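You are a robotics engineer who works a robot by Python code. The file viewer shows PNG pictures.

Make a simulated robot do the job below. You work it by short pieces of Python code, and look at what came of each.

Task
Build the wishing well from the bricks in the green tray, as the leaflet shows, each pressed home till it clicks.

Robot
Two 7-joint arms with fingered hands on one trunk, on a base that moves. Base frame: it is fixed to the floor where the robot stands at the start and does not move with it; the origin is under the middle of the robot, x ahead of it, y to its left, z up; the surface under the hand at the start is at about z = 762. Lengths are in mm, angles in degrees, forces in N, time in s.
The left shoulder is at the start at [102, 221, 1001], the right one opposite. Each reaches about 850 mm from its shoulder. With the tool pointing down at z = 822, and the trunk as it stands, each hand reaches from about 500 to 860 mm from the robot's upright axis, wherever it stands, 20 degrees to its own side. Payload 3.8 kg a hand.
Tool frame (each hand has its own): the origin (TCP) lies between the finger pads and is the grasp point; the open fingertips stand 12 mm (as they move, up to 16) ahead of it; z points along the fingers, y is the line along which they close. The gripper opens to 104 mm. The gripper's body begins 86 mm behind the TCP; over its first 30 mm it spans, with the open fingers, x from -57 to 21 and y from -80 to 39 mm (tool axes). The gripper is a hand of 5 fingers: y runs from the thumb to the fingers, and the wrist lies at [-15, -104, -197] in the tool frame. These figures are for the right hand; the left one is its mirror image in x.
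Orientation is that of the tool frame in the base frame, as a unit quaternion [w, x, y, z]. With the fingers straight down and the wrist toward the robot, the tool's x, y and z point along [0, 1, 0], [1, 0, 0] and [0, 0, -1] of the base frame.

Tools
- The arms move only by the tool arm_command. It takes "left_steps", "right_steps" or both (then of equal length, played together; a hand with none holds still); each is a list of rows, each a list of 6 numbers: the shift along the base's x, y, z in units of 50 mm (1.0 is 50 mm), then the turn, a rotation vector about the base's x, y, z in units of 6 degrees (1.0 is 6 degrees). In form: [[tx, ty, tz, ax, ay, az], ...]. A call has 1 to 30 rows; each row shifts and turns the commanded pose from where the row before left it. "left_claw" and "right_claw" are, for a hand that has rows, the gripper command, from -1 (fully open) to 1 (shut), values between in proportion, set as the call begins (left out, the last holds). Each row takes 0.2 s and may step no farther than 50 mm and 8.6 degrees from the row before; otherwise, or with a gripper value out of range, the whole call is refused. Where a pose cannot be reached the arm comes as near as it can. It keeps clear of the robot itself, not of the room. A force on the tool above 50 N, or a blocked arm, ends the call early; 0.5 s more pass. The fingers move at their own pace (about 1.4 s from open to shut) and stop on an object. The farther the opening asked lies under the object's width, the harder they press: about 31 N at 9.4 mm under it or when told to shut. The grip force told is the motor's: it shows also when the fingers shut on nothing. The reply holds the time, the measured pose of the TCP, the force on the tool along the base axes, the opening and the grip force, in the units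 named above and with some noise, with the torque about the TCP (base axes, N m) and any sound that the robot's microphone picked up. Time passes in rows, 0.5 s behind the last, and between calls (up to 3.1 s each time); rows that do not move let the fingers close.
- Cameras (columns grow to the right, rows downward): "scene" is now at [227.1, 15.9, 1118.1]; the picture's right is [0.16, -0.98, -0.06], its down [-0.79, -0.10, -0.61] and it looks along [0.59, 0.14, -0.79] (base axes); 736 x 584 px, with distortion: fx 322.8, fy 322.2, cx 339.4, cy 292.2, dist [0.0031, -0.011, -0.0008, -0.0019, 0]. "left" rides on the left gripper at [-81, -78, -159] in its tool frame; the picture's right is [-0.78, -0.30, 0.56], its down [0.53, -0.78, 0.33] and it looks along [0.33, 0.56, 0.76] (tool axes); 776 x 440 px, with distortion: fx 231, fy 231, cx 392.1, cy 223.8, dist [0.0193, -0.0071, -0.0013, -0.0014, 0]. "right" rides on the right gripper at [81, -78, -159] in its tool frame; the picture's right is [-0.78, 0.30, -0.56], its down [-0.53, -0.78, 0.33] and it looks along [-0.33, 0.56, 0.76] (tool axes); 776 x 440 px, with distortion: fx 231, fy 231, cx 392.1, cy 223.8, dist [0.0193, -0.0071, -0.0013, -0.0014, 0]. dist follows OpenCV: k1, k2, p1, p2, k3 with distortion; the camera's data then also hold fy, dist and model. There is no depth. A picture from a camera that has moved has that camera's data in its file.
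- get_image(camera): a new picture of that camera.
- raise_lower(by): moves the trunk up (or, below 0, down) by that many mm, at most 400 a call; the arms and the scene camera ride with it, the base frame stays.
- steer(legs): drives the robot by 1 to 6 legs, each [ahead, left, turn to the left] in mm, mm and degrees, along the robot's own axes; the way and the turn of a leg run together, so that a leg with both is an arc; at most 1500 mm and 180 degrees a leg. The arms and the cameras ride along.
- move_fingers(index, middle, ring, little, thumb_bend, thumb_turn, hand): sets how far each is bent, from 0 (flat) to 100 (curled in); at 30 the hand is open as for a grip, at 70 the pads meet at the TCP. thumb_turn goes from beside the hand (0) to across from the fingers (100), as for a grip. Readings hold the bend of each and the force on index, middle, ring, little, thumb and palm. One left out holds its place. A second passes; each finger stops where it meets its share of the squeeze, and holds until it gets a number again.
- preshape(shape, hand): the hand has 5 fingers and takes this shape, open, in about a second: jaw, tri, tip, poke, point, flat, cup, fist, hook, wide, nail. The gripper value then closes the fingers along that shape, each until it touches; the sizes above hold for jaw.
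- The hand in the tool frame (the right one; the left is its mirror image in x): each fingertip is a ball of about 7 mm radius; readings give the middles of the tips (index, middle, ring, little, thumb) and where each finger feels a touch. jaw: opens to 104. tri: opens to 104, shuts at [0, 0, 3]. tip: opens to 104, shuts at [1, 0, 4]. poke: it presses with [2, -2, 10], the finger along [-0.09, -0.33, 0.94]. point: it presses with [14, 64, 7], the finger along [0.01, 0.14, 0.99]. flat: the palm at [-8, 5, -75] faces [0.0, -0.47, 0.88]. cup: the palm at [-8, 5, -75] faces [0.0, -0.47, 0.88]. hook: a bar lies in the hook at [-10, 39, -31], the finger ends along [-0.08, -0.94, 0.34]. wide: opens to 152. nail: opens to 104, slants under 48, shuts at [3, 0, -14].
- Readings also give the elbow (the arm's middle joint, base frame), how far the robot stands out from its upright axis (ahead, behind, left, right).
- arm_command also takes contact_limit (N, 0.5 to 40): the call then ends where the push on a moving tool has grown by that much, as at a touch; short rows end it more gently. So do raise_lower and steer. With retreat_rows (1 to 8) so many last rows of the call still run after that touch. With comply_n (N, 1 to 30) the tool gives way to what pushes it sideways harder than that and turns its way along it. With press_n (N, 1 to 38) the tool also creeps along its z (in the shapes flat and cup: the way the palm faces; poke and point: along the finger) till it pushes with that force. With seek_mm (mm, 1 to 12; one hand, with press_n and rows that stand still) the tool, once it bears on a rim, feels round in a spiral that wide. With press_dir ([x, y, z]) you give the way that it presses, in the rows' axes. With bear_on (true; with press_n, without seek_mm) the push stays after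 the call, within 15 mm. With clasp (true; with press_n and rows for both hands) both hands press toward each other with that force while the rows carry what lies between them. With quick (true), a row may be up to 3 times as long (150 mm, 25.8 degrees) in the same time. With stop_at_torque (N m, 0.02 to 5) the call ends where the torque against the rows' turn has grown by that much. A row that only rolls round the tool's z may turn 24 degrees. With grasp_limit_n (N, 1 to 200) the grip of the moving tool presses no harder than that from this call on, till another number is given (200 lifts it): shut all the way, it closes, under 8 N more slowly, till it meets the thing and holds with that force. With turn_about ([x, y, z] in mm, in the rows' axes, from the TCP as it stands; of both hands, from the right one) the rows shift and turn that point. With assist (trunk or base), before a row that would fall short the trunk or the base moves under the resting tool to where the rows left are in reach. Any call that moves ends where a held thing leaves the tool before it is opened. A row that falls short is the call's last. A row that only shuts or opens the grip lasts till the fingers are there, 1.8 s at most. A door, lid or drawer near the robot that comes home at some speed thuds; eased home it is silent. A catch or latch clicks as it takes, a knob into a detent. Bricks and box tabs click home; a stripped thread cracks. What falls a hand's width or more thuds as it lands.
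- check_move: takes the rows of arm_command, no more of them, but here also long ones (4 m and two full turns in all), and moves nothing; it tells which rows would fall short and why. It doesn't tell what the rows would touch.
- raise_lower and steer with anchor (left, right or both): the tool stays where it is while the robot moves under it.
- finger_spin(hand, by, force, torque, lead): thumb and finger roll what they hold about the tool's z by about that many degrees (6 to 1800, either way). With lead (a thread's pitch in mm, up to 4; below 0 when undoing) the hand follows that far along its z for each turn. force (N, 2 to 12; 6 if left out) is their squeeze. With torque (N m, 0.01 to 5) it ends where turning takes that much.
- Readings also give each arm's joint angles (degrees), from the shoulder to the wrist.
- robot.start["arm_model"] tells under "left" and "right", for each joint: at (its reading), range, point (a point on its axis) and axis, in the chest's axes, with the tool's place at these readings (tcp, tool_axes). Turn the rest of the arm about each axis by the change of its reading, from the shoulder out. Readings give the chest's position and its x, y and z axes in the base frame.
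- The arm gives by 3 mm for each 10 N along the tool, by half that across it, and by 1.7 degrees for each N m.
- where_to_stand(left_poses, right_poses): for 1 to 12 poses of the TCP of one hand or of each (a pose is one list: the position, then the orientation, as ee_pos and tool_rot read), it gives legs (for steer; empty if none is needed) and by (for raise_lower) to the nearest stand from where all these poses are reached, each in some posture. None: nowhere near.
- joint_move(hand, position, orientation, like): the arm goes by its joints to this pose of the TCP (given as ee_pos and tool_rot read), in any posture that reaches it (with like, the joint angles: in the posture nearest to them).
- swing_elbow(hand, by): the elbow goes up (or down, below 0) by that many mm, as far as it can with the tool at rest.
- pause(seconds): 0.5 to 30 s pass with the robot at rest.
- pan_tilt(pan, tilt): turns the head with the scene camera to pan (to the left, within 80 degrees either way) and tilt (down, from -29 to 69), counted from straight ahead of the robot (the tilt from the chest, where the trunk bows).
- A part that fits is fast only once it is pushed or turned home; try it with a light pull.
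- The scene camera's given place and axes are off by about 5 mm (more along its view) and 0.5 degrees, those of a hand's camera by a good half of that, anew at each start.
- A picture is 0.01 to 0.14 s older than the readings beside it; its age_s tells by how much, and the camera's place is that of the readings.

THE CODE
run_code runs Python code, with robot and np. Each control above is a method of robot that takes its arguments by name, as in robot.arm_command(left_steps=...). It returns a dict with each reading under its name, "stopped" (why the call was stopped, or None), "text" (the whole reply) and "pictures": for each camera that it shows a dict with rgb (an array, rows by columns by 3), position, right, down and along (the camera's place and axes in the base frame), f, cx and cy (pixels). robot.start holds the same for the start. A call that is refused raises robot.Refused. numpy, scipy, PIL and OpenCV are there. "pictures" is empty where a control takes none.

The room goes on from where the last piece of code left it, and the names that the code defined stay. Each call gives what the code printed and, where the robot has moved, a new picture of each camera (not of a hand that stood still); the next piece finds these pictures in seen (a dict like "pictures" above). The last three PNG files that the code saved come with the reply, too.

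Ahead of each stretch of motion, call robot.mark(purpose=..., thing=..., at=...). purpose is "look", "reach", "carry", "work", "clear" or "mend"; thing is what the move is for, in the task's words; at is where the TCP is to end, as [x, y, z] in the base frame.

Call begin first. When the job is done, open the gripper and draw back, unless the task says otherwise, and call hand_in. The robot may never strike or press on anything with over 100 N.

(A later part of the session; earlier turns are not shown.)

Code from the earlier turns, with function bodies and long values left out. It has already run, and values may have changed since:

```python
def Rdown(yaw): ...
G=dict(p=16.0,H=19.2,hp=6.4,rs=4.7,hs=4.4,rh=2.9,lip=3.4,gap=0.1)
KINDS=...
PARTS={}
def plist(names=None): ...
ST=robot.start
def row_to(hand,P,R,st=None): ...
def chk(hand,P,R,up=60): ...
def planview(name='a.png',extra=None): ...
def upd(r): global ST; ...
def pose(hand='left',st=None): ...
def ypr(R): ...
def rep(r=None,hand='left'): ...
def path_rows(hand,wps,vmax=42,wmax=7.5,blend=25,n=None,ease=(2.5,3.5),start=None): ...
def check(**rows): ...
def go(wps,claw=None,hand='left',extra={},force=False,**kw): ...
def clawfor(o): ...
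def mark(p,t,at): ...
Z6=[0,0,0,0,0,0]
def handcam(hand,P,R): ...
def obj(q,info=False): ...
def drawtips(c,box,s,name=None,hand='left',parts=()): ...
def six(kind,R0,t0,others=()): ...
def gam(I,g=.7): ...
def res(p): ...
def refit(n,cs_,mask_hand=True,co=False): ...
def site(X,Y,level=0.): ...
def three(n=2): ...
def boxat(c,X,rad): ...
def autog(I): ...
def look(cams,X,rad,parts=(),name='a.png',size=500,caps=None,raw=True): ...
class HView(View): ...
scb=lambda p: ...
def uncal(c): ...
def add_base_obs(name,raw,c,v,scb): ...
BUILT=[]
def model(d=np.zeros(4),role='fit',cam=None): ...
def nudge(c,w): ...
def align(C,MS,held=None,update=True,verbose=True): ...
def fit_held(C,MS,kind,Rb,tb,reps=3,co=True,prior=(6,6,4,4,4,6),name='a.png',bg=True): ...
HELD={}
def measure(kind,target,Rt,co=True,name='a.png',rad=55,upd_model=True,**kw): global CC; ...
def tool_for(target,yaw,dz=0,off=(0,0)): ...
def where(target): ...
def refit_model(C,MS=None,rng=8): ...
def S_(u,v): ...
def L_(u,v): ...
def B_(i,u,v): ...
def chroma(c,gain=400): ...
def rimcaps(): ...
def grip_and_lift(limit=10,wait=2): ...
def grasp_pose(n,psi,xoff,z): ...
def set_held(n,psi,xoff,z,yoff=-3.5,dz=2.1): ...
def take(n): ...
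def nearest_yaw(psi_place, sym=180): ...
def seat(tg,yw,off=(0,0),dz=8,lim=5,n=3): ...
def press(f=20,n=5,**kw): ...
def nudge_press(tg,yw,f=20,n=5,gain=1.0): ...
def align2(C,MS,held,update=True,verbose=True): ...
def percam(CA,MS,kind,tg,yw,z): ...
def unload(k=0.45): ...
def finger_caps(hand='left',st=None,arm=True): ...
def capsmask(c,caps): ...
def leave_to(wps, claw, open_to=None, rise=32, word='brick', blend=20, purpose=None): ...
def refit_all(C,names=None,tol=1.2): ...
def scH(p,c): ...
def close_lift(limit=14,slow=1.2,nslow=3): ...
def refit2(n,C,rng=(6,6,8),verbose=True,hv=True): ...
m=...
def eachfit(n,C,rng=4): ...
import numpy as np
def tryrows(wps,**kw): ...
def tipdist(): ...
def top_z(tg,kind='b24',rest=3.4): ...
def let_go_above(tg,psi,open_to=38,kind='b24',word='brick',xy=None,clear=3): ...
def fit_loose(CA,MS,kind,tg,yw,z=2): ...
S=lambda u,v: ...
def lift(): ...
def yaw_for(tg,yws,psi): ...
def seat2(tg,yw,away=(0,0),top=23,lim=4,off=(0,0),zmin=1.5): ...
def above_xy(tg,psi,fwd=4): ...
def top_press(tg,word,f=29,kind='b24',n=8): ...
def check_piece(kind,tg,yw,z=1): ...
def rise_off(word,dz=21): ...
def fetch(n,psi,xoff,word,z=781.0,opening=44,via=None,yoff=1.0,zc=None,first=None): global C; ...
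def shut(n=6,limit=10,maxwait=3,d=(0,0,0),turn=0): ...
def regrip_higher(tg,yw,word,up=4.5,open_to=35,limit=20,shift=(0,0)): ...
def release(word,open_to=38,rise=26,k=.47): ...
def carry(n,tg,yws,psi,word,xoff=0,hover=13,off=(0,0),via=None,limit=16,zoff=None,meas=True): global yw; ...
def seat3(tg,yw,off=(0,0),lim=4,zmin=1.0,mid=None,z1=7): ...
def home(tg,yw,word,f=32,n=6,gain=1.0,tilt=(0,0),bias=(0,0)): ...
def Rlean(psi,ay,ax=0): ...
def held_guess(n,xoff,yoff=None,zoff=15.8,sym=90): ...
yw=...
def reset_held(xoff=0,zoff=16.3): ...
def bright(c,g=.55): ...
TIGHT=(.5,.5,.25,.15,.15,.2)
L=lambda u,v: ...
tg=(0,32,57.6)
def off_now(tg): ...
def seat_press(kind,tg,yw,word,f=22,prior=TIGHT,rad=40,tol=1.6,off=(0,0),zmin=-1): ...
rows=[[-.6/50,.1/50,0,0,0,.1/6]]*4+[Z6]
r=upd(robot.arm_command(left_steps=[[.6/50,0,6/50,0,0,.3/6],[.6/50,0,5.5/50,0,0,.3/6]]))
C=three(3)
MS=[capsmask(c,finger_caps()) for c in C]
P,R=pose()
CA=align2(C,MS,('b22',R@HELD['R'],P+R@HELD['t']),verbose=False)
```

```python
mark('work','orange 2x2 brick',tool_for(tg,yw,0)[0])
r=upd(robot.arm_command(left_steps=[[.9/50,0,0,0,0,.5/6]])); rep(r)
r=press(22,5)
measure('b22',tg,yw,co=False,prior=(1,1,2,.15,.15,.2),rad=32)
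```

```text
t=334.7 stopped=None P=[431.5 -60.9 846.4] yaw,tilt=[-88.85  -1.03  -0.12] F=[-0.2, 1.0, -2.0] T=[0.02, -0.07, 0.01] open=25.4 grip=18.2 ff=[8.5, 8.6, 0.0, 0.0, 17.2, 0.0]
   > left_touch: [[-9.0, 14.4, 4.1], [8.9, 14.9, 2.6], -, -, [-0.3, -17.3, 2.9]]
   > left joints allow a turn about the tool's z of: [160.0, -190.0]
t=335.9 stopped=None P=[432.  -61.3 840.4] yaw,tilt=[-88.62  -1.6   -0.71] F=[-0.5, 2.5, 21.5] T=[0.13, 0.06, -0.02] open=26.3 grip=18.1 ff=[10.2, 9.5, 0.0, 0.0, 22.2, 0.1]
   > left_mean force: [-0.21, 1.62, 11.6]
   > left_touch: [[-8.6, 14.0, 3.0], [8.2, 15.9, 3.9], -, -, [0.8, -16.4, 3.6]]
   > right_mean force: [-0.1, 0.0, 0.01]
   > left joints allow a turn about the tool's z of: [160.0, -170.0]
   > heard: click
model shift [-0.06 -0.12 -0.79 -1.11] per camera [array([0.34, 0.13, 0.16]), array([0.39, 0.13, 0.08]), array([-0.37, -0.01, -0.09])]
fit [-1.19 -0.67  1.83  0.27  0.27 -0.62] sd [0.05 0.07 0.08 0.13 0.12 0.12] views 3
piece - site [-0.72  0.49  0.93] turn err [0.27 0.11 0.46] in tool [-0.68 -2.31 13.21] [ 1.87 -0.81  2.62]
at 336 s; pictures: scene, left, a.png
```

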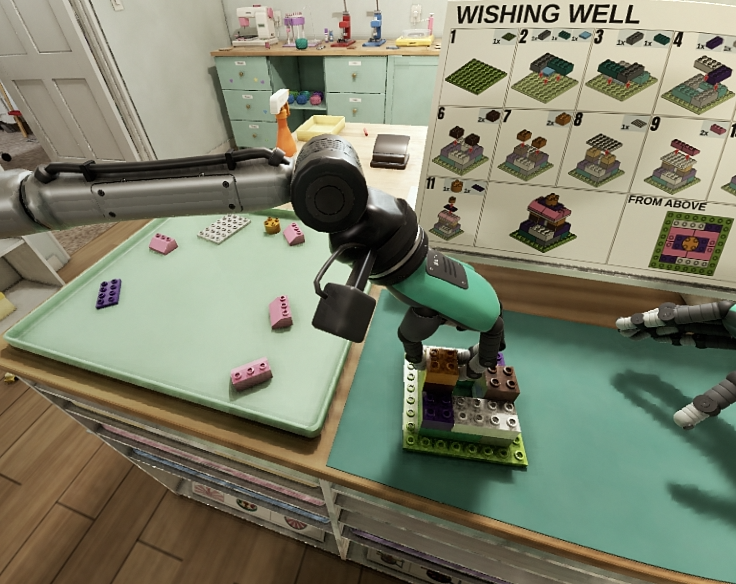

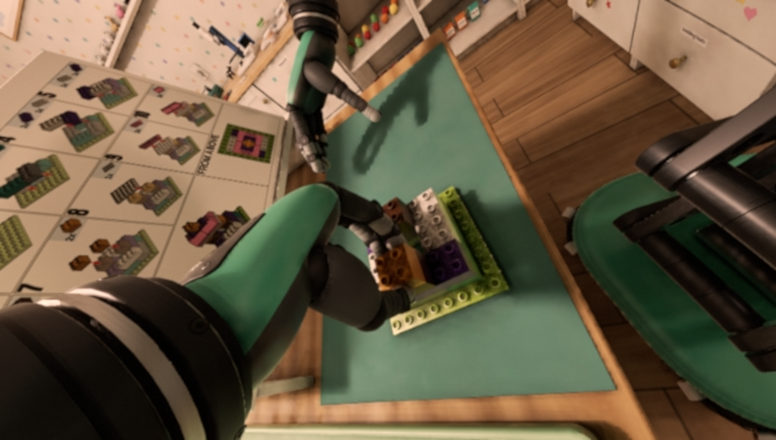

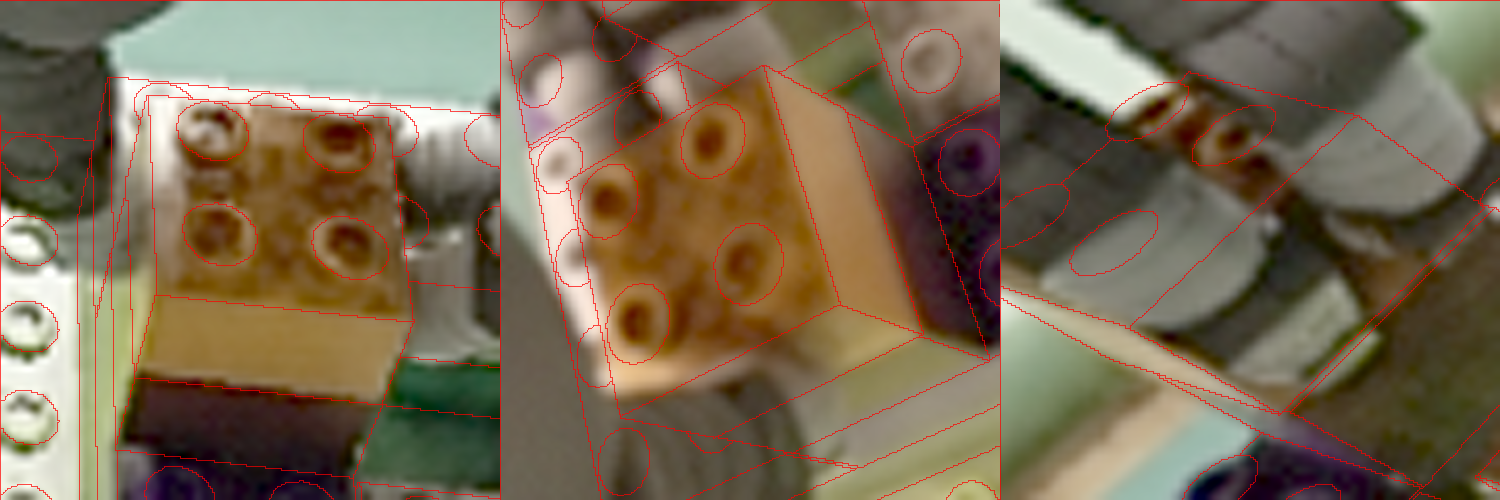

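```python
BUILT.append(('O1','b22',0,32,57.6,0)); take('orange2')
release('orange 2x2 brick',38,k=.52,rise=26)
g=PARTS['orange1']['p']
for ay in(0,4,7,10):
    ok,t=chk('left',np.r_[g[:2],780],Rlean(-85,ay),up=45); print(ay,t[:100])
    if ok: break
Rg=Rlean(-85,ay); Pg=np.r_[g[:2],781+ay*.1]
P,R=pose(); mark('reach','orange 2x2 brick',Pg)
go([(P+[10,22,6],R),(np.array([560,72,858.]),Rlean(-87,ay*.6)),(np.r_[Pg[:2]+[-22,6],824],Rg),(np.r_[Pg[:2],804],Rg),(Pg,Rg)],claw=clawfor(41),extra=dict(grasp_limit_n=200),blend=14)
C=three(2); E=eachfit('orange1',C[:2]); look(C,g[:3]+[0,0,15],55,plist(['orange1']),name='a.png',size=500,raw=False)
```

```text
t=336.7 stopped=None P=[432.5 -61.8 842.3] yaw,tilt=[-88.62  -1.25  -0.47] F=[-1.0, -0.6, 1.5] T=[0.0, 0.02, 0.01] open=26.3 grip=18.0 ff=[9.4, 8.4, 0.0, 0.0, 17.9, 0.0]
   > left_touch: [[-8.5, 13.7, 3.9], [8.8, 15.2, 3.4], -, -, [0.2, -17.0, 3.0]]
   > left joints allow a turn about the tool's z of: [160.0, -170.0]
t=338.2 stopped=None P=[432.4 -60.3 865.4] yaw,tilt=[-88.74  -1.14  -0.36] F=[0.9, -1.0, 0.4] T=[-0.05, 0.0, 0.02] open=38.0 grip=0.0 ff=[0.1, 0.1, 0.0, 0.1, 0.1, 0.1]
   > left joints allow a turn about the tool's z of: [160.0, -190.0]
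0 left hand would fall short: row 1, 2 (row 1: the arm is stretched; short by 8.0 mm and 0.0 degrees; 
4 every row is in reach
t=341.0 stopped=None P=[724.1  59.3 782. ] yaw,tilt=[-84.95  -0.06  -3.9 ] F=[-0.4, -0.1, -0.2] T=[0.02, 0.04, 0.02] open=40.6 grip=0.2 ff=[0.0, 0.0, 0.0, 0.1, 0.1, 0.1]
   > left joints allow a turn about the tool's z of: [0.0, -150.0]
orange1 scene [722.81  60.27   4.9 ] in tool [-2.19 -1.19 14.56]
orange1 left [724.24  60.95   5.28] in tool [-0.71 -1.73 14.66]
at 341 s; pictures: scene, left, a.png
```

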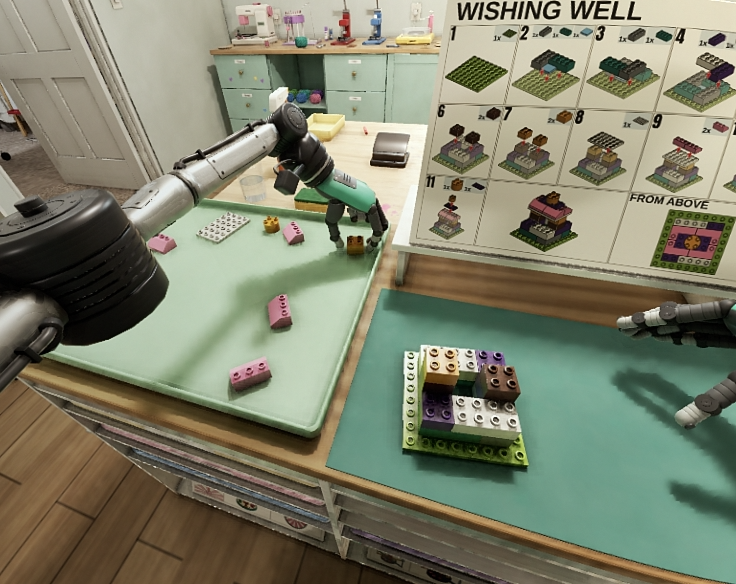

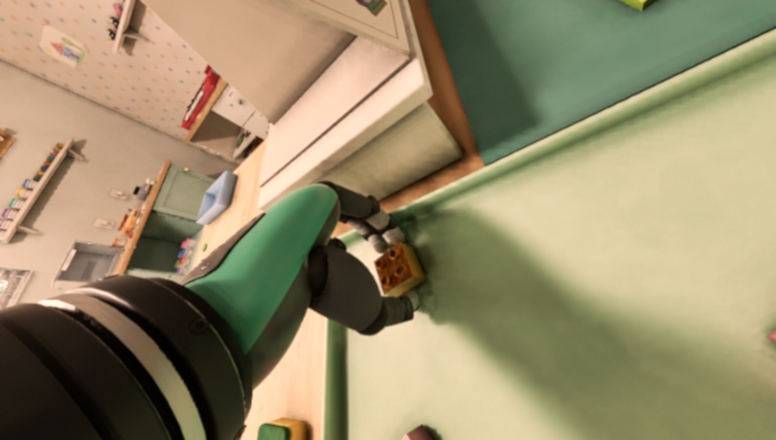

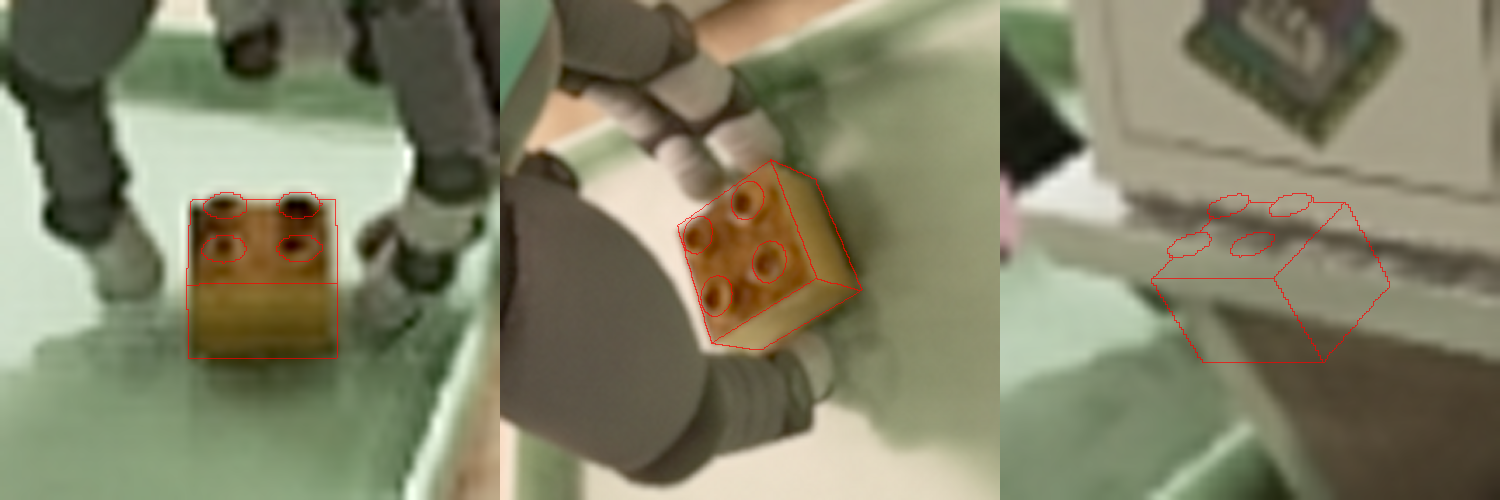

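```python
import inspect
tg=(0,-32,57.6)
mark('reach','orange 2x2 brick',pose()[0]+[-.4,1.3,2])
ok=shut(d=(-0.4,1.3,2),n=7); print(ok, ST.get('left_finger_forces'))
if ok and abs(tipdist()-42)<3:
    ok=carry('orange1',tg,(0,90,180,-90),-90,'orange 2x2 brick',xoff=-0.5,limit=18,hover=13,off=(0,-1.5),via=[(np.array([560,75,862.]),Rlean(-87,4))],meas=False)
    if ok: measure('b22',tg,yw,co=False,prior=TIGHT,rad=40)
```

```text
t=342.8 stopped=None P=[723.   60.3 784.2] yaw,tilt=[-85.19   0.16  -3.89] F=[-0.3, -0.1, 0.8] T=[-0.01, 0.02, 0.01] open=25.2 grip=9.8 ff=[5.3, 4.3, 0.0, 0.0, 9.6, 0.0]
   > left_mean force: [0.05, -0.23, 0.24]
   > left_touch: [[-9.2, 14.0, 3.7], [9.2, 15.1, 3.8], -, -, [0.1, -16.7, 2.7]]
   > right_mean force: [-0.02, 0.05, 0.1]
   > left joints allow a turn about the tool's z of: [0.0, -150.0]
tipdist 42.7 [ 19.2  19.8 -23.2]
True None
t=343.9 stopped=None P=[723.4  60.7 809. ] yaw,tilt=[-85.19   0.16  -3.89] F=[-0.3, 0.6, 0.1] T=[-0.02, 0.01, -0.04] open=25.2 grip=9.8 ff=[5.4, 4.2, 0.0, 0.0, 9.5, 0.1]
   > left_touch: [[-8.5, 14.1, 4.0], [8.9, 15.4, 3.7], -, -, [0.1, -16.6, 2.9]]
   > left joints allow a turn about the tool's z of: [0.0, -150.0]
tipdist 42.7
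t=346.8 stopped=None P=[ 430.9 -128.4  858.5] yaw,tilt=[-91.26  -0.16  -3.78] F=[0.2, -0.5, 0.6] T=[-0.01, 0.02, -0.03] open=23.5 grip=17.3 ff=[10.2, 8.4, 0.0, 0.0, 18.7, 0.0]
   > left_touch: [[-9.0, 13.5, 3.9], [8.3, 15.2, 4.2], -, -, [-0.2, -16.6, 2.8]]
   > left joints allow a turn about the tool's z of: [160.0, -180.0]
model shift [ 0.09 -0.17 -0.17 -0.16] per camera [array([0.19, 0.3 , 0.03]), array([ 0.06, -0.04,  0.03]), array([-0.47, -0.16, -0.28])]
fit [ 1.23  0.6   0.98  0.53 -0.07 -0.85] sd [0.09 0.08 0.13 0.12 0.12 0.13] views 3
piece - site [ 1.48 -1.53 15.89] turn err [ 0.62  0.03 -0.24] in tool [-0.4  -2.83 16.42] [ 0.66 -3.83  0.87]
at 347 s; pictures: scene, left, a.png
```

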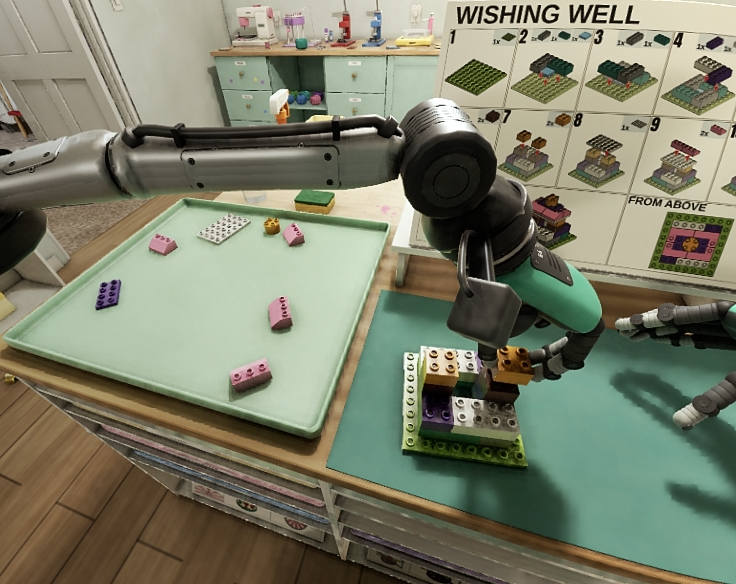

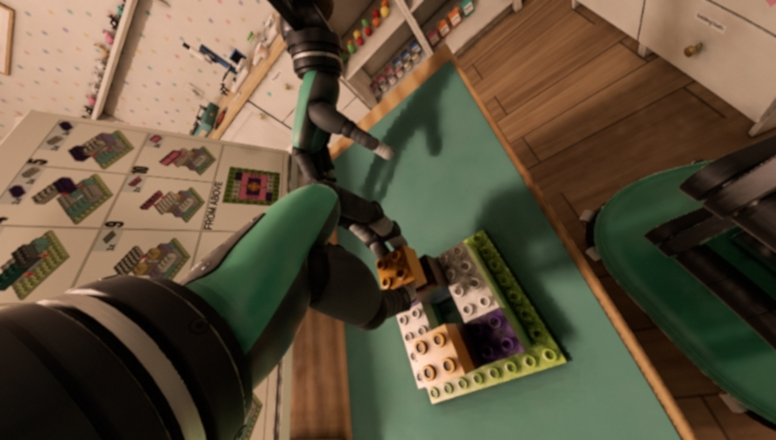

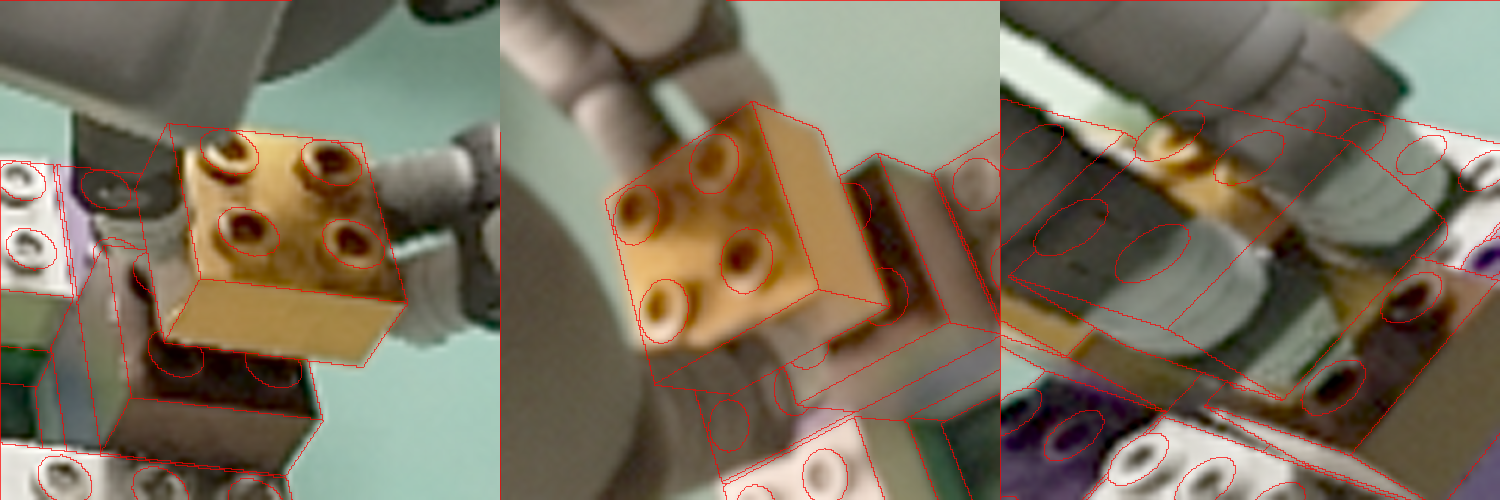

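```python
mark('carry','orange 2x2 brick',tool_for(tg,yw,3)[0])
ck=seat_press('b22',tg,yw,'orange 2x2 brick',f=23,off=(-0.3,0)); print('click',ck, ST.get('heard'))
```

```text
t=348.9 stopped=stopped in row 7 (left hand): the force on the tool changed by as much as was asked; the commanded pose now lies on the row's line, as far along as the tool got P=[ 429.  -127.1  847. ] yaw,tilt=[-91.26  -0.62  -4.01] F=[0.3, 0.2, 1.9] T=[-0.02, 0.02, 0.01] open=23.7 grip=18.2 ff=[10.6, 8.2, 0.1, 0.0, 19.1, 0.0]
   > left_touch: [[-8.8, 14.1, 3.9], [8.8, 14.0, 3.8], -, -, [0.6, -17.0, 3.5]]
   > left joints allow a turn about the tool's z of: [160.0, -180.0]
   > stopped in row 7 (left hand): the force on the tool changed by as much as was asked; the commanded pose now lies on the row's line, as far along as the tool got
   piece-site (if no slip) [-0.4  -0.43  4.37]
model shift [ 0.08  0.06 -0.15 -0.13] per camera [array([ 0.14, -0.02,  0.08]), array([0.19, 0.19, 0.04]), array([-0.37, -0.28, -0.39])]
fit [ 0.69  0.91 -0.98 -0.2   0.07 -0.13] sd [0.1  0.08 0.14 0.13 0.12 0.13] views 3
piece - site [0.26 0.44 3.39] turn err [-0.04 -0.13 -0.26] in tool [ 0.2  -3.76 17.44] [ 0.45 -3.89  1.  ]
t=350.0 stopped=None P=[ 427.8 -126.5  841.3] yaw,tilt=[-91.03  -1.07  -4.23] F=[-0.4, 1.2, 21.7] T=[0.09, 0.03, 0.05] open=25.5 grip=18.5 ff=[12.1, 9.2, 0.0, 0.1, 21.9, 0.0]
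   > left_mean force: [-0.28, 1.11, 13.06]
   > left_touch: [[-7.4, 13.6, 3.4], [7.6, 14.0, 3.0], -, -, [-0.3, -17.7, 3.2]]
   > right_mean force: [0.26, -0.18, -0.02]
   > left joints allow a turn about the tool's z of: [160.0, -180.0]
   > heard: click
click True click
at 350 s; pictures: scene, left, a.png
```

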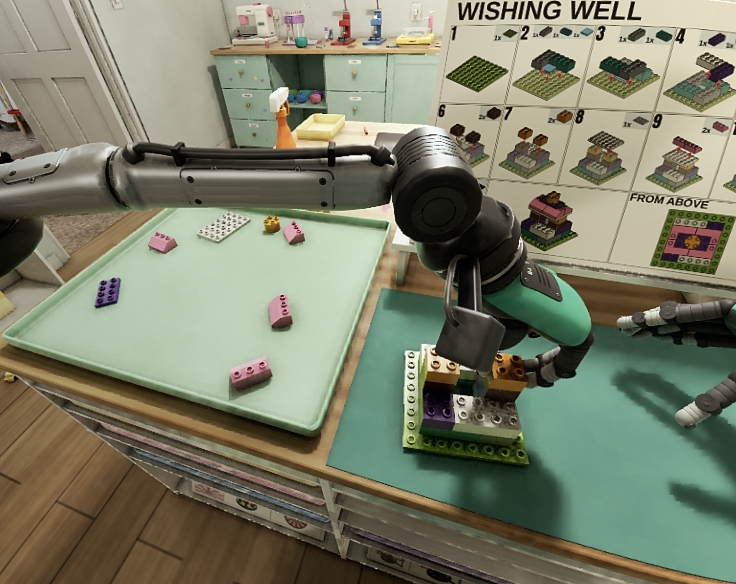

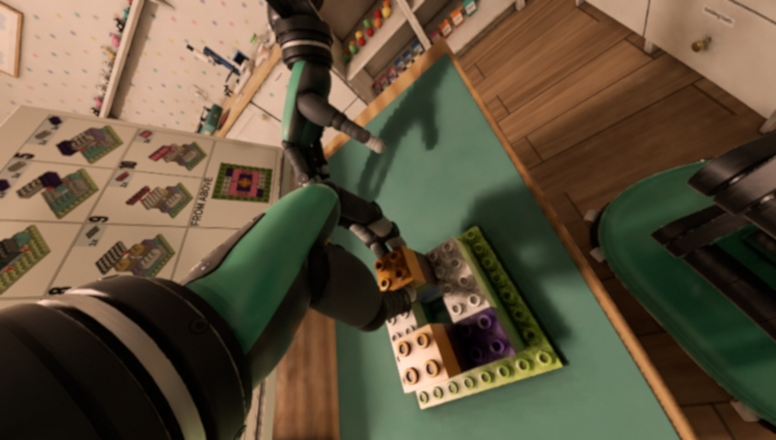

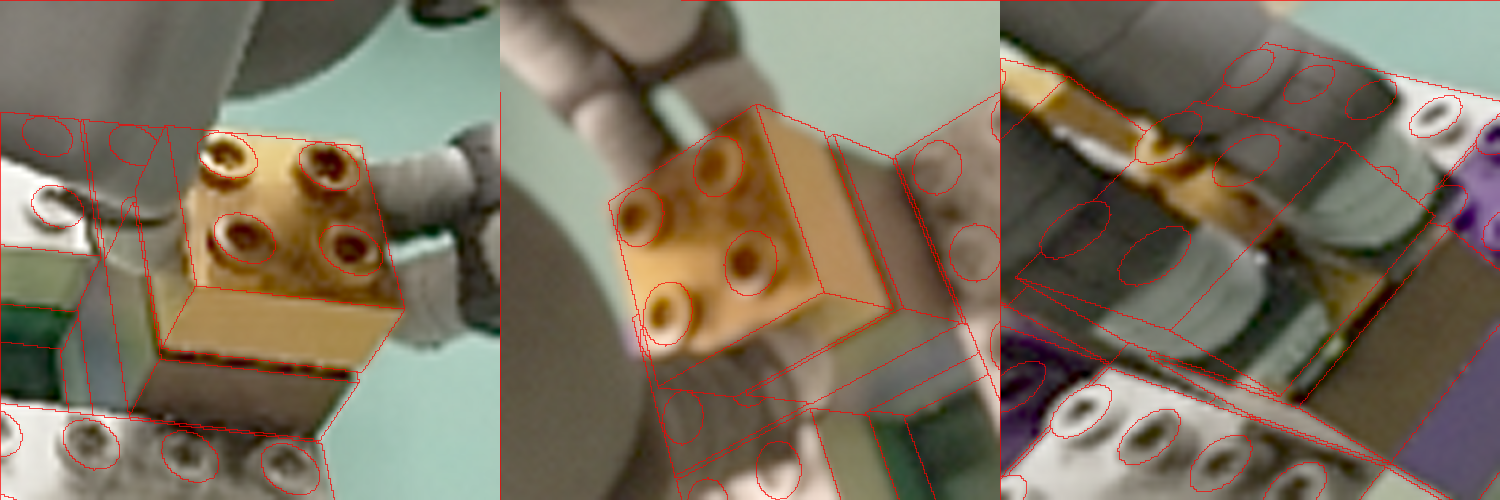

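```python
BUILT.append(('O2','b22',0,-32,57.6,0)); take('orange1'); release('orange 2x2 brick',38,k=.52)
check_piece('b22',tg,yw,0)
```

```text
t=350.6 stopped=None P=[ 428.6 -126.4  842.6] yaw,tilt=[-91.15  -0.61  -4.01] F=[0.1, 1.0, 2.8] T=[0.03, -0.01, 0.07] open=24.9 grip=18.3 ff=[10.3, 8.0, 0.1, 0.0, 19.3, 0.0]
   > left_touch: [[-8.7, 14.4, 3.6], [7.9, 13.5, 3.2], -, -, [0.2, -17.9, 3.5]]
   > left joints allow a turn about the tool's z of: [160.0, -180.0]
t=352.1 stopped=None P=[ 429.1 -125.6  867.2] yaw,tilt=[-91.26  -0.62  -4.01] F=[-0.1, 0.5, -0.2] T=[0.02, -0.02, 0.0] open=37.2 grip=0.1 ff=[0.0, 0.1, 0.1, 0.1, 0.0, 0.0]
   > left joints allow a turn about the tool's z of: [160.0, -180.0]
fit [-0.21  0.4  -0.04  0.55  0.2   0.09] sd [0.03 0.04 0.03 0.11 0.07 0.05] views 3
piece - site [-0.22  0.39 -0.04] turn [0.55 0.2  0.09]
at 352 s; pictures: scene, left, a.png
```

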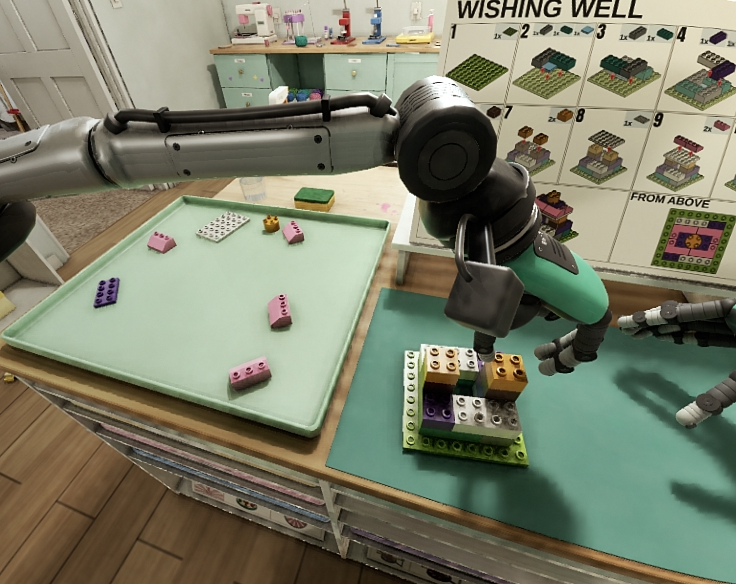

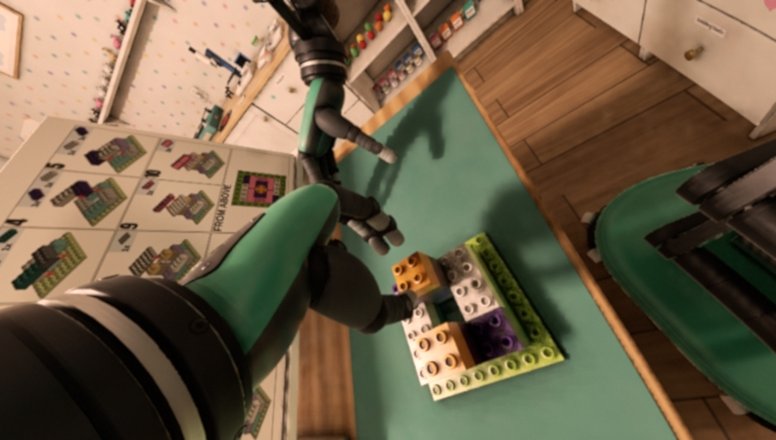

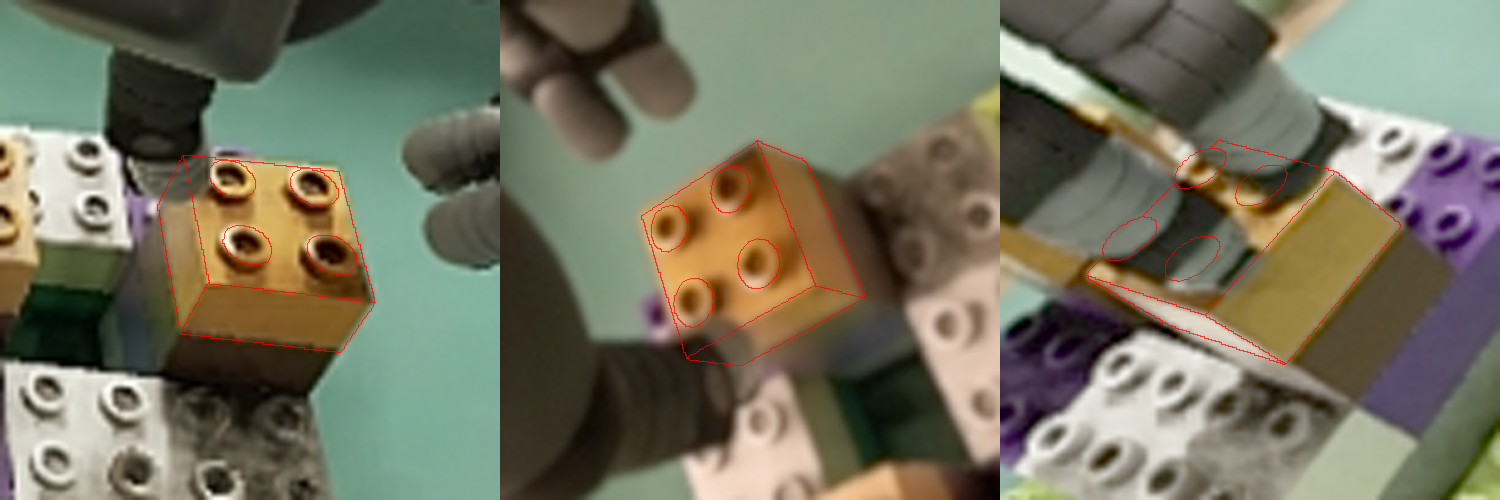

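```python
print({k:(v['kind'],np.round(v['p'],1)) for k,v in PARTS.items()})
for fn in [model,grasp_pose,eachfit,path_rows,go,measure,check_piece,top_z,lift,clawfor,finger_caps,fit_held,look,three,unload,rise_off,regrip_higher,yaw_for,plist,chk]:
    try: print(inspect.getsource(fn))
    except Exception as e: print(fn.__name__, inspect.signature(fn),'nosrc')
m=model('p46'); 
try: print(type(m), np.array(m).shape)
except Exception as e: print(type(m), len(m))
C=three(2); look(C[:1],PARTS['p46']['p'][:3],110,plist(['p46','round','slope1','slope2']),name='a.png',size=800,raw=False)
```

```text
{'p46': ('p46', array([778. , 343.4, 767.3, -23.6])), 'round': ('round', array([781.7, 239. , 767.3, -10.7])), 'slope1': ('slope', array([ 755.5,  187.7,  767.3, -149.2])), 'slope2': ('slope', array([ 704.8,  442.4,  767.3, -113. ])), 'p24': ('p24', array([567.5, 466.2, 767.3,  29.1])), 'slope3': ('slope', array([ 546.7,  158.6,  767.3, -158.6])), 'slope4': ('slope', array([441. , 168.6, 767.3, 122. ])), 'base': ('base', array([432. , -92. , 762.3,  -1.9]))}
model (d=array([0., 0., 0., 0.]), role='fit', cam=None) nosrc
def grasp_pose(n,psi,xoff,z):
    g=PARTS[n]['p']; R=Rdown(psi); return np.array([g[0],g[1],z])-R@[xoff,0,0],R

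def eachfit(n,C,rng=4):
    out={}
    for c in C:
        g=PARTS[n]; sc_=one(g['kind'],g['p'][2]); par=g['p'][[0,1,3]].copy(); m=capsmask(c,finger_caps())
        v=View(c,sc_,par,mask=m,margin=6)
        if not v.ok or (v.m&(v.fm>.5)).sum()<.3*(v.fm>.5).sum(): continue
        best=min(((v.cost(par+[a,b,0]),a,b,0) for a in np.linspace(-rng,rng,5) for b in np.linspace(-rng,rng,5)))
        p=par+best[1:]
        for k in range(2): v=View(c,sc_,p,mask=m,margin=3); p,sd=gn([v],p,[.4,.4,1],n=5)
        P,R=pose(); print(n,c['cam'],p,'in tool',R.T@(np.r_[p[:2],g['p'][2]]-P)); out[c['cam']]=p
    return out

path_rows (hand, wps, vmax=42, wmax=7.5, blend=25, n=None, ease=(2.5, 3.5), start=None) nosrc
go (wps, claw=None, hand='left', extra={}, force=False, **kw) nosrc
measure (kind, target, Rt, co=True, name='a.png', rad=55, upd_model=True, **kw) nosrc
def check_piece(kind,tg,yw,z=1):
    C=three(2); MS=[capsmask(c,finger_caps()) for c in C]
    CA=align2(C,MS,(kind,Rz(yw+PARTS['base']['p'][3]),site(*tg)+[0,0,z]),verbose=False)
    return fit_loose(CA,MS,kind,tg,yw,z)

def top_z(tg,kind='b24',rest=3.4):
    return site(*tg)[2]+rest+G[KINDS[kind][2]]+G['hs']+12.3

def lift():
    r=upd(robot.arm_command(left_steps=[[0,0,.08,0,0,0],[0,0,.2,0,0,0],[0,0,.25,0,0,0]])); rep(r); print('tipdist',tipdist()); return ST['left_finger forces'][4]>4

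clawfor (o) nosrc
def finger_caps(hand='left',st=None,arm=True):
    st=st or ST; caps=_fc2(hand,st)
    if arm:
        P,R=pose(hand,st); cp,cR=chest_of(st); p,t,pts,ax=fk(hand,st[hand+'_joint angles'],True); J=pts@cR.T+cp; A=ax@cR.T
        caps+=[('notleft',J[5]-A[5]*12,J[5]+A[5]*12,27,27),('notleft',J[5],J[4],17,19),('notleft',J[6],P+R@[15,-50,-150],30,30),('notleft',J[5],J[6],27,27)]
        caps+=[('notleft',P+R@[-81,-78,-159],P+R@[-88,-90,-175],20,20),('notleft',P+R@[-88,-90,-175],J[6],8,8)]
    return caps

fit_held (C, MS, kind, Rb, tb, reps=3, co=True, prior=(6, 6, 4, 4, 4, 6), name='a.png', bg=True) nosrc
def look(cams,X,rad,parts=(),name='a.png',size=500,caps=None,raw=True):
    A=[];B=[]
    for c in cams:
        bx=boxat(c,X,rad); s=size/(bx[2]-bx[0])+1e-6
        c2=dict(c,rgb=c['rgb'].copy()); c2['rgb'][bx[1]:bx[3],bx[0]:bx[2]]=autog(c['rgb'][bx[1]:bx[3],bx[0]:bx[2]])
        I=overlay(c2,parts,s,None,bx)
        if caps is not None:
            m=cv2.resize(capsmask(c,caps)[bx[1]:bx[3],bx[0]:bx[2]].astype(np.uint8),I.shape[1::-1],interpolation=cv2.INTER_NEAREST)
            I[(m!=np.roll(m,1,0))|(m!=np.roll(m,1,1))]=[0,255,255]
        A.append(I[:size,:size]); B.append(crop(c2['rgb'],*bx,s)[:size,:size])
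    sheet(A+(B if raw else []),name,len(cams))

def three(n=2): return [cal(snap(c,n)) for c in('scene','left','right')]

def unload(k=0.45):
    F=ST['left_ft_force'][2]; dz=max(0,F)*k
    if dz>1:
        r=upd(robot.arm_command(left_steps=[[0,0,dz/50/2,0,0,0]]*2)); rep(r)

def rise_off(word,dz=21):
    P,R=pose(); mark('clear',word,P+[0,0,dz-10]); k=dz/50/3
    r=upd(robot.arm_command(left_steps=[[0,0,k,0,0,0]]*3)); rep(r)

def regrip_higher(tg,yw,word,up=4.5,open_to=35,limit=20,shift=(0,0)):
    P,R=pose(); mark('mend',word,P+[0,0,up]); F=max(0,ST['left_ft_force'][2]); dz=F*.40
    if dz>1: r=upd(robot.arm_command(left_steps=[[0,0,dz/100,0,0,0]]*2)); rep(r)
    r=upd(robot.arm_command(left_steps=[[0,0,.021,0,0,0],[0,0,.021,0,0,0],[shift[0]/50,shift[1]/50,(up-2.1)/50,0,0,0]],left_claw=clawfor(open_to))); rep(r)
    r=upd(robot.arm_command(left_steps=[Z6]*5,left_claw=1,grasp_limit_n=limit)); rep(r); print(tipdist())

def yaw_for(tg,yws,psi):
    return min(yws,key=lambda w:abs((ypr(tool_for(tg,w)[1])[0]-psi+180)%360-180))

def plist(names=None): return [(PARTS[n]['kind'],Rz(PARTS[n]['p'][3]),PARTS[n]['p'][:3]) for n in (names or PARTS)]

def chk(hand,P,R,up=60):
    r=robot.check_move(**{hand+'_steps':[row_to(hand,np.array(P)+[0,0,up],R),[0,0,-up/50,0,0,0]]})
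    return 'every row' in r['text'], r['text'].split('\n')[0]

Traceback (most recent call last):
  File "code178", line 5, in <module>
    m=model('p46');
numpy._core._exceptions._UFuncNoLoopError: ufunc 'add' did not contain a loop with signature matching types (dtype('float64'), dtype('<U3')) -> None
at 352 s; pictures: none, as the robot has not moved
```

```python
print(KINDS, G)
C=three(2); look(C[:1],PARTS['p46']['p'][:3],110,plist(['p46','round','slope1','slope2']),name='a.png',size=800,raw=False)
for psi in (66.4,-23.6,-113.6):
    for ay in (0,):
        print(psi, chk('left',[778,343.4,778],Rlean(psi,ay),up=45))
print(ST['left_joint angles'], ST['left_fingertips'])
```

```text
{'b24': (4, 2, 'H'), 'b22': (2, 2, 'H'), 'slope': (3, 2, 'H'), 'round': (2, 2, 'H'), 'p46': (6, 4, 'hp'), 'p24': (4, 2, 'hp'), 'tile': (2, 2, 'hp'), 'base': (8, 8, 'hp')} {'p': 16.0, 'H': 19.2, 'hp': 6.3, 'rs': 4.5, 'hs': 3.8, 'rh': 2.9, 'lip': 5.0, 'gap': 0.4}
66.4 (True, 'every row is in reach')
-23.6 (True, 'every row is in reach')
-113.6 (False, 'left hand would fall short: row 1, 2 (row 1: the arm is stretched; short by 169.0 mm and 7.0 degrees; no clear posture reaches the last pose from here; it does with the base 200.0 mm ahead and 0.0 to the left; with assist the robot looks for a place from which the rows are in reach)')
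[119.5, 22.4, -89.2, 108.0, 100.8, -53.9, -6.8] [[-7.9, 26.0, 3.9], [8.6, 26.4, 3.2], [25.2, -5.7, -57.6], [37.3, -8.0, -64.1], [0.3, -26.9, 3.2]]
at 352 s; pictures: scene, a.png
```

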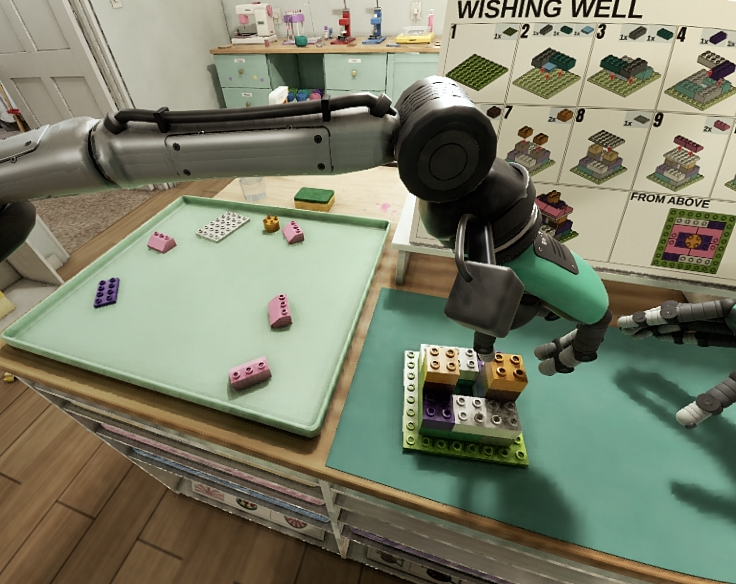

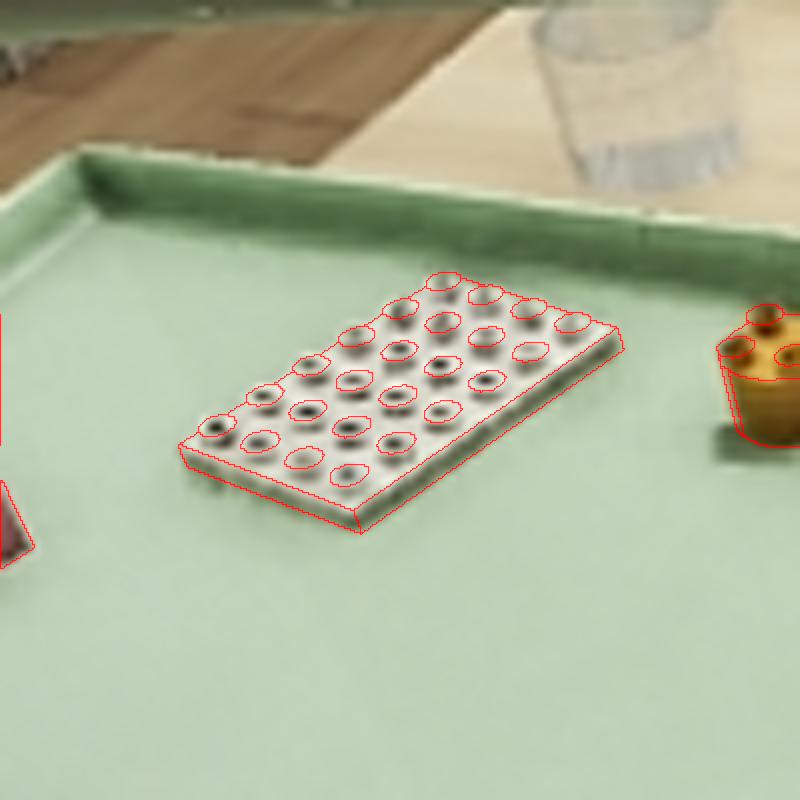

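```python
Pg,Rg=grasp_pose('p46',66.4,0,779); P,R=pose(); mark('reach','white 4x6 plate',Pg)
W=[(np.r_[P[:2]+[3,6],884],Rdown(-86)),(np.array([560,95,880.]),Rdown(-15)),(np.r_[Pg[:2]-[20,24],822],Rdown(62)),(np.r_[Pg[:2],803],Rg),(np.r_[Pg[:2],791],Rg)]
r=go(W,claw=clawfor(75),extra=dict(grasp_limit_n=200),blend=14)
print(ST['left_fingertips'])
C=three(2); E=eachfit('p46',C[:2]); look(C[:2],PARTS['p46']['p'][:3]+[0,0,10],80,plist(['p46']),name='a.png',size=700,raw=False)
```

```text
t=357.6 stopped=None P=[776.  342.8 790.2] yaw,tilt=[66.35  0.09 -0.14] F=[0.0, 0.8, 0.1] T=[0.01, -0.05, -0.02] open=75.3 grip=0.0 ff=[0.0, 0.1, 0.1, 0.0, 0.1, 0.1]
   > left joints allow a turn about the tool's z of: [90.0, 0.0]
[[-7.6, 44.0, 3.7], [8.6, 45.3, 4.4], [25.5, -7.7, -54.6], [37.3, -9.2, -61.5], [0.5, -44.7, 3.0]]
p46 scene [777.25 343.57 -23.34] in tool [-0.8   1.15 22.89]
p46 left [779.15 342.39 -23.73] in tool [-3.01  0.83 22.89]
at 358 s; pictures: scene, left, a.png
```

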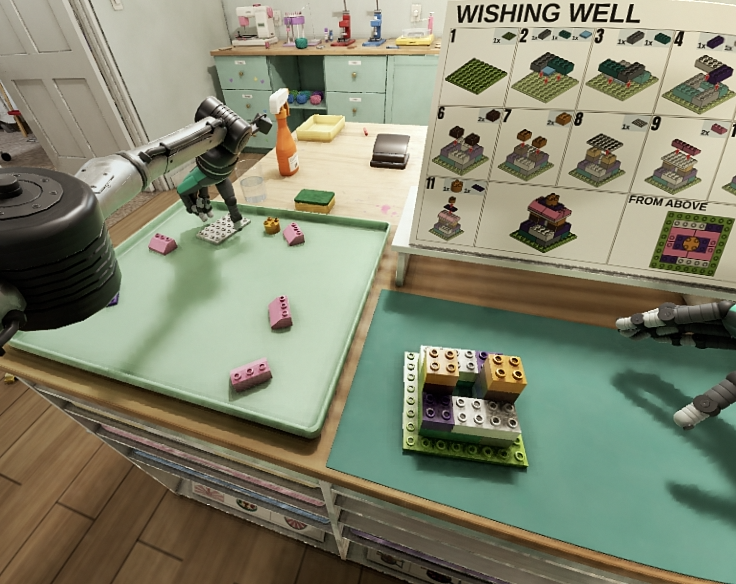

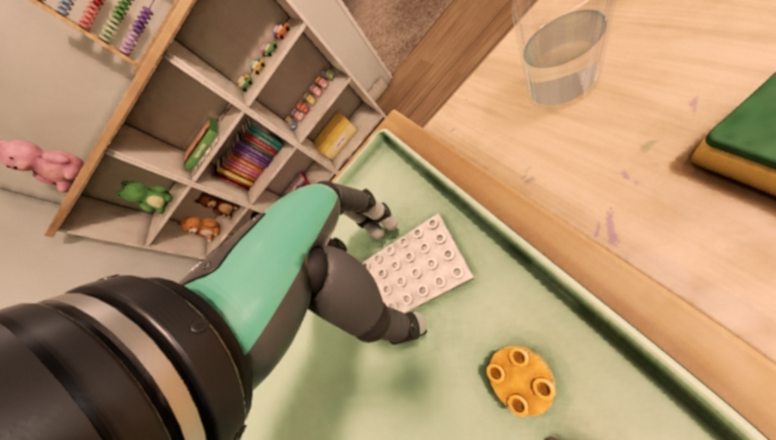

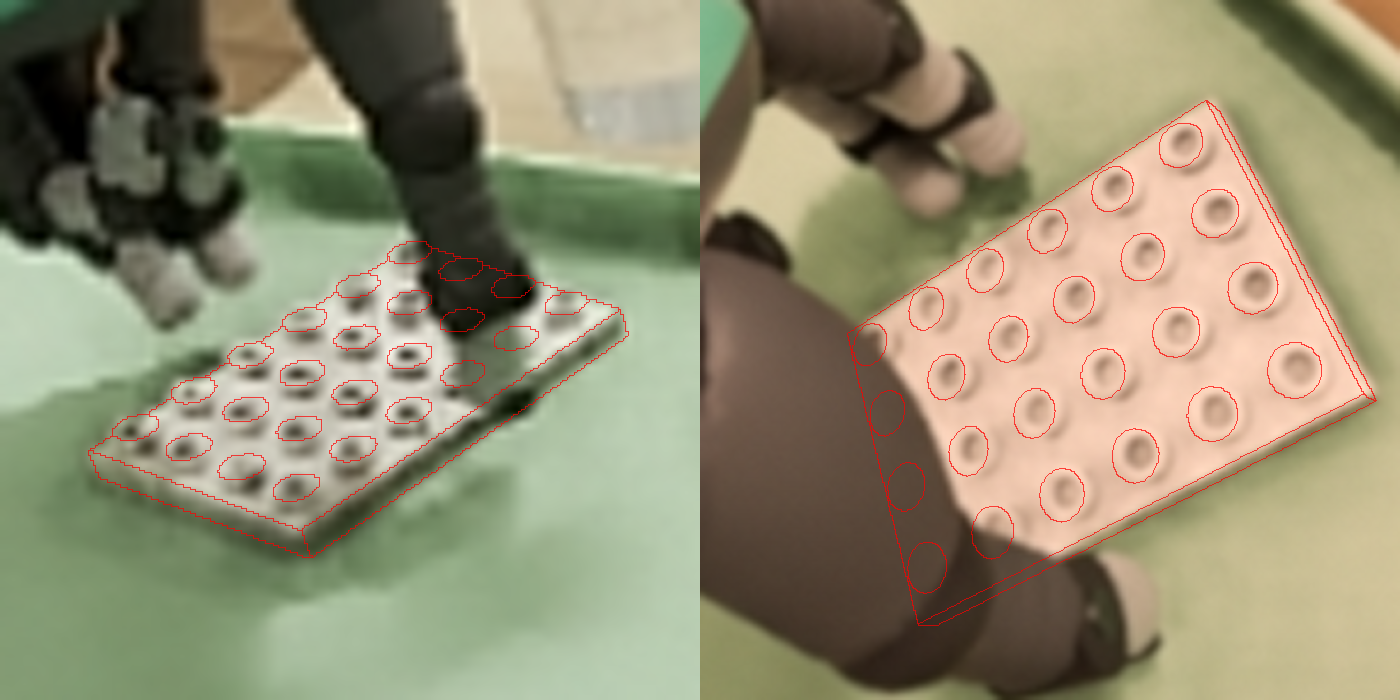

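```python
P,R=pose(); d=R@[-1.8,0.9,0]; mark('reach','white 4x6 plate',np.r_[P[:2]+d[:2],779])
rows=[[d[0]/50,d[1]/50,-4/50,0,0,0],[0,0,-3.5/50,0,0,0]]+[[0,0,-1.5/50,0,0,0]]*5
r=upd(robot.arm_command(left_steps=rows,contact_limit=2)); rep(r); print(ST['left_fingertips'])
C=three(2); E=eachfit('p46',C[:2]); look(C[:2],PARTS['p46']['p'][:3]+[0,0,10],70,plist(['p46']),name='a.png',size=700,raw=False)
```

```text
t=359.8 stopped=stopped in row 7 (left hand): the force on the tool changed by as much as was asked; the commanded pose now lies on the row's line, as far along as the tool got P=[780.3 343.2 777.5] yaw,tilt=[66.35  0.2  -0.16] F=[-0.3, -0.4, 1.0] T=[0.07, -0.02, -0.02] open=75.7 grip=0.1 ff=[0.0, 1.3, 0.0, 0.0, 0.0, 0.1]
   > left_touch: [-, [12.9, 44.2, 12.4], -, -, -]
   > left joints allow a turn about the tool's z of: [90.0, 0.0]
   > stopped in row 7 (left hand): the force on the tool changed by as much as was asked; the commanded pose now lies on the row's line, as far along as the tool got
[[-7.6, 44.0, 3.7], [8.6, 45.3, 4.4], [25.5, -7.7, -54.6], [37.3, -9.2, -61.5], [0.5, -44.7, 3.0]]
p46 scene [777.55 343.43 -23.13] in tool [ 2.62 -0.94 10.18]
p46 left [778.46 342.37 -23.55] in tool [ 1.36 -1.54 10.18]
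at 360 s; pictures: scene, left, a.png
```

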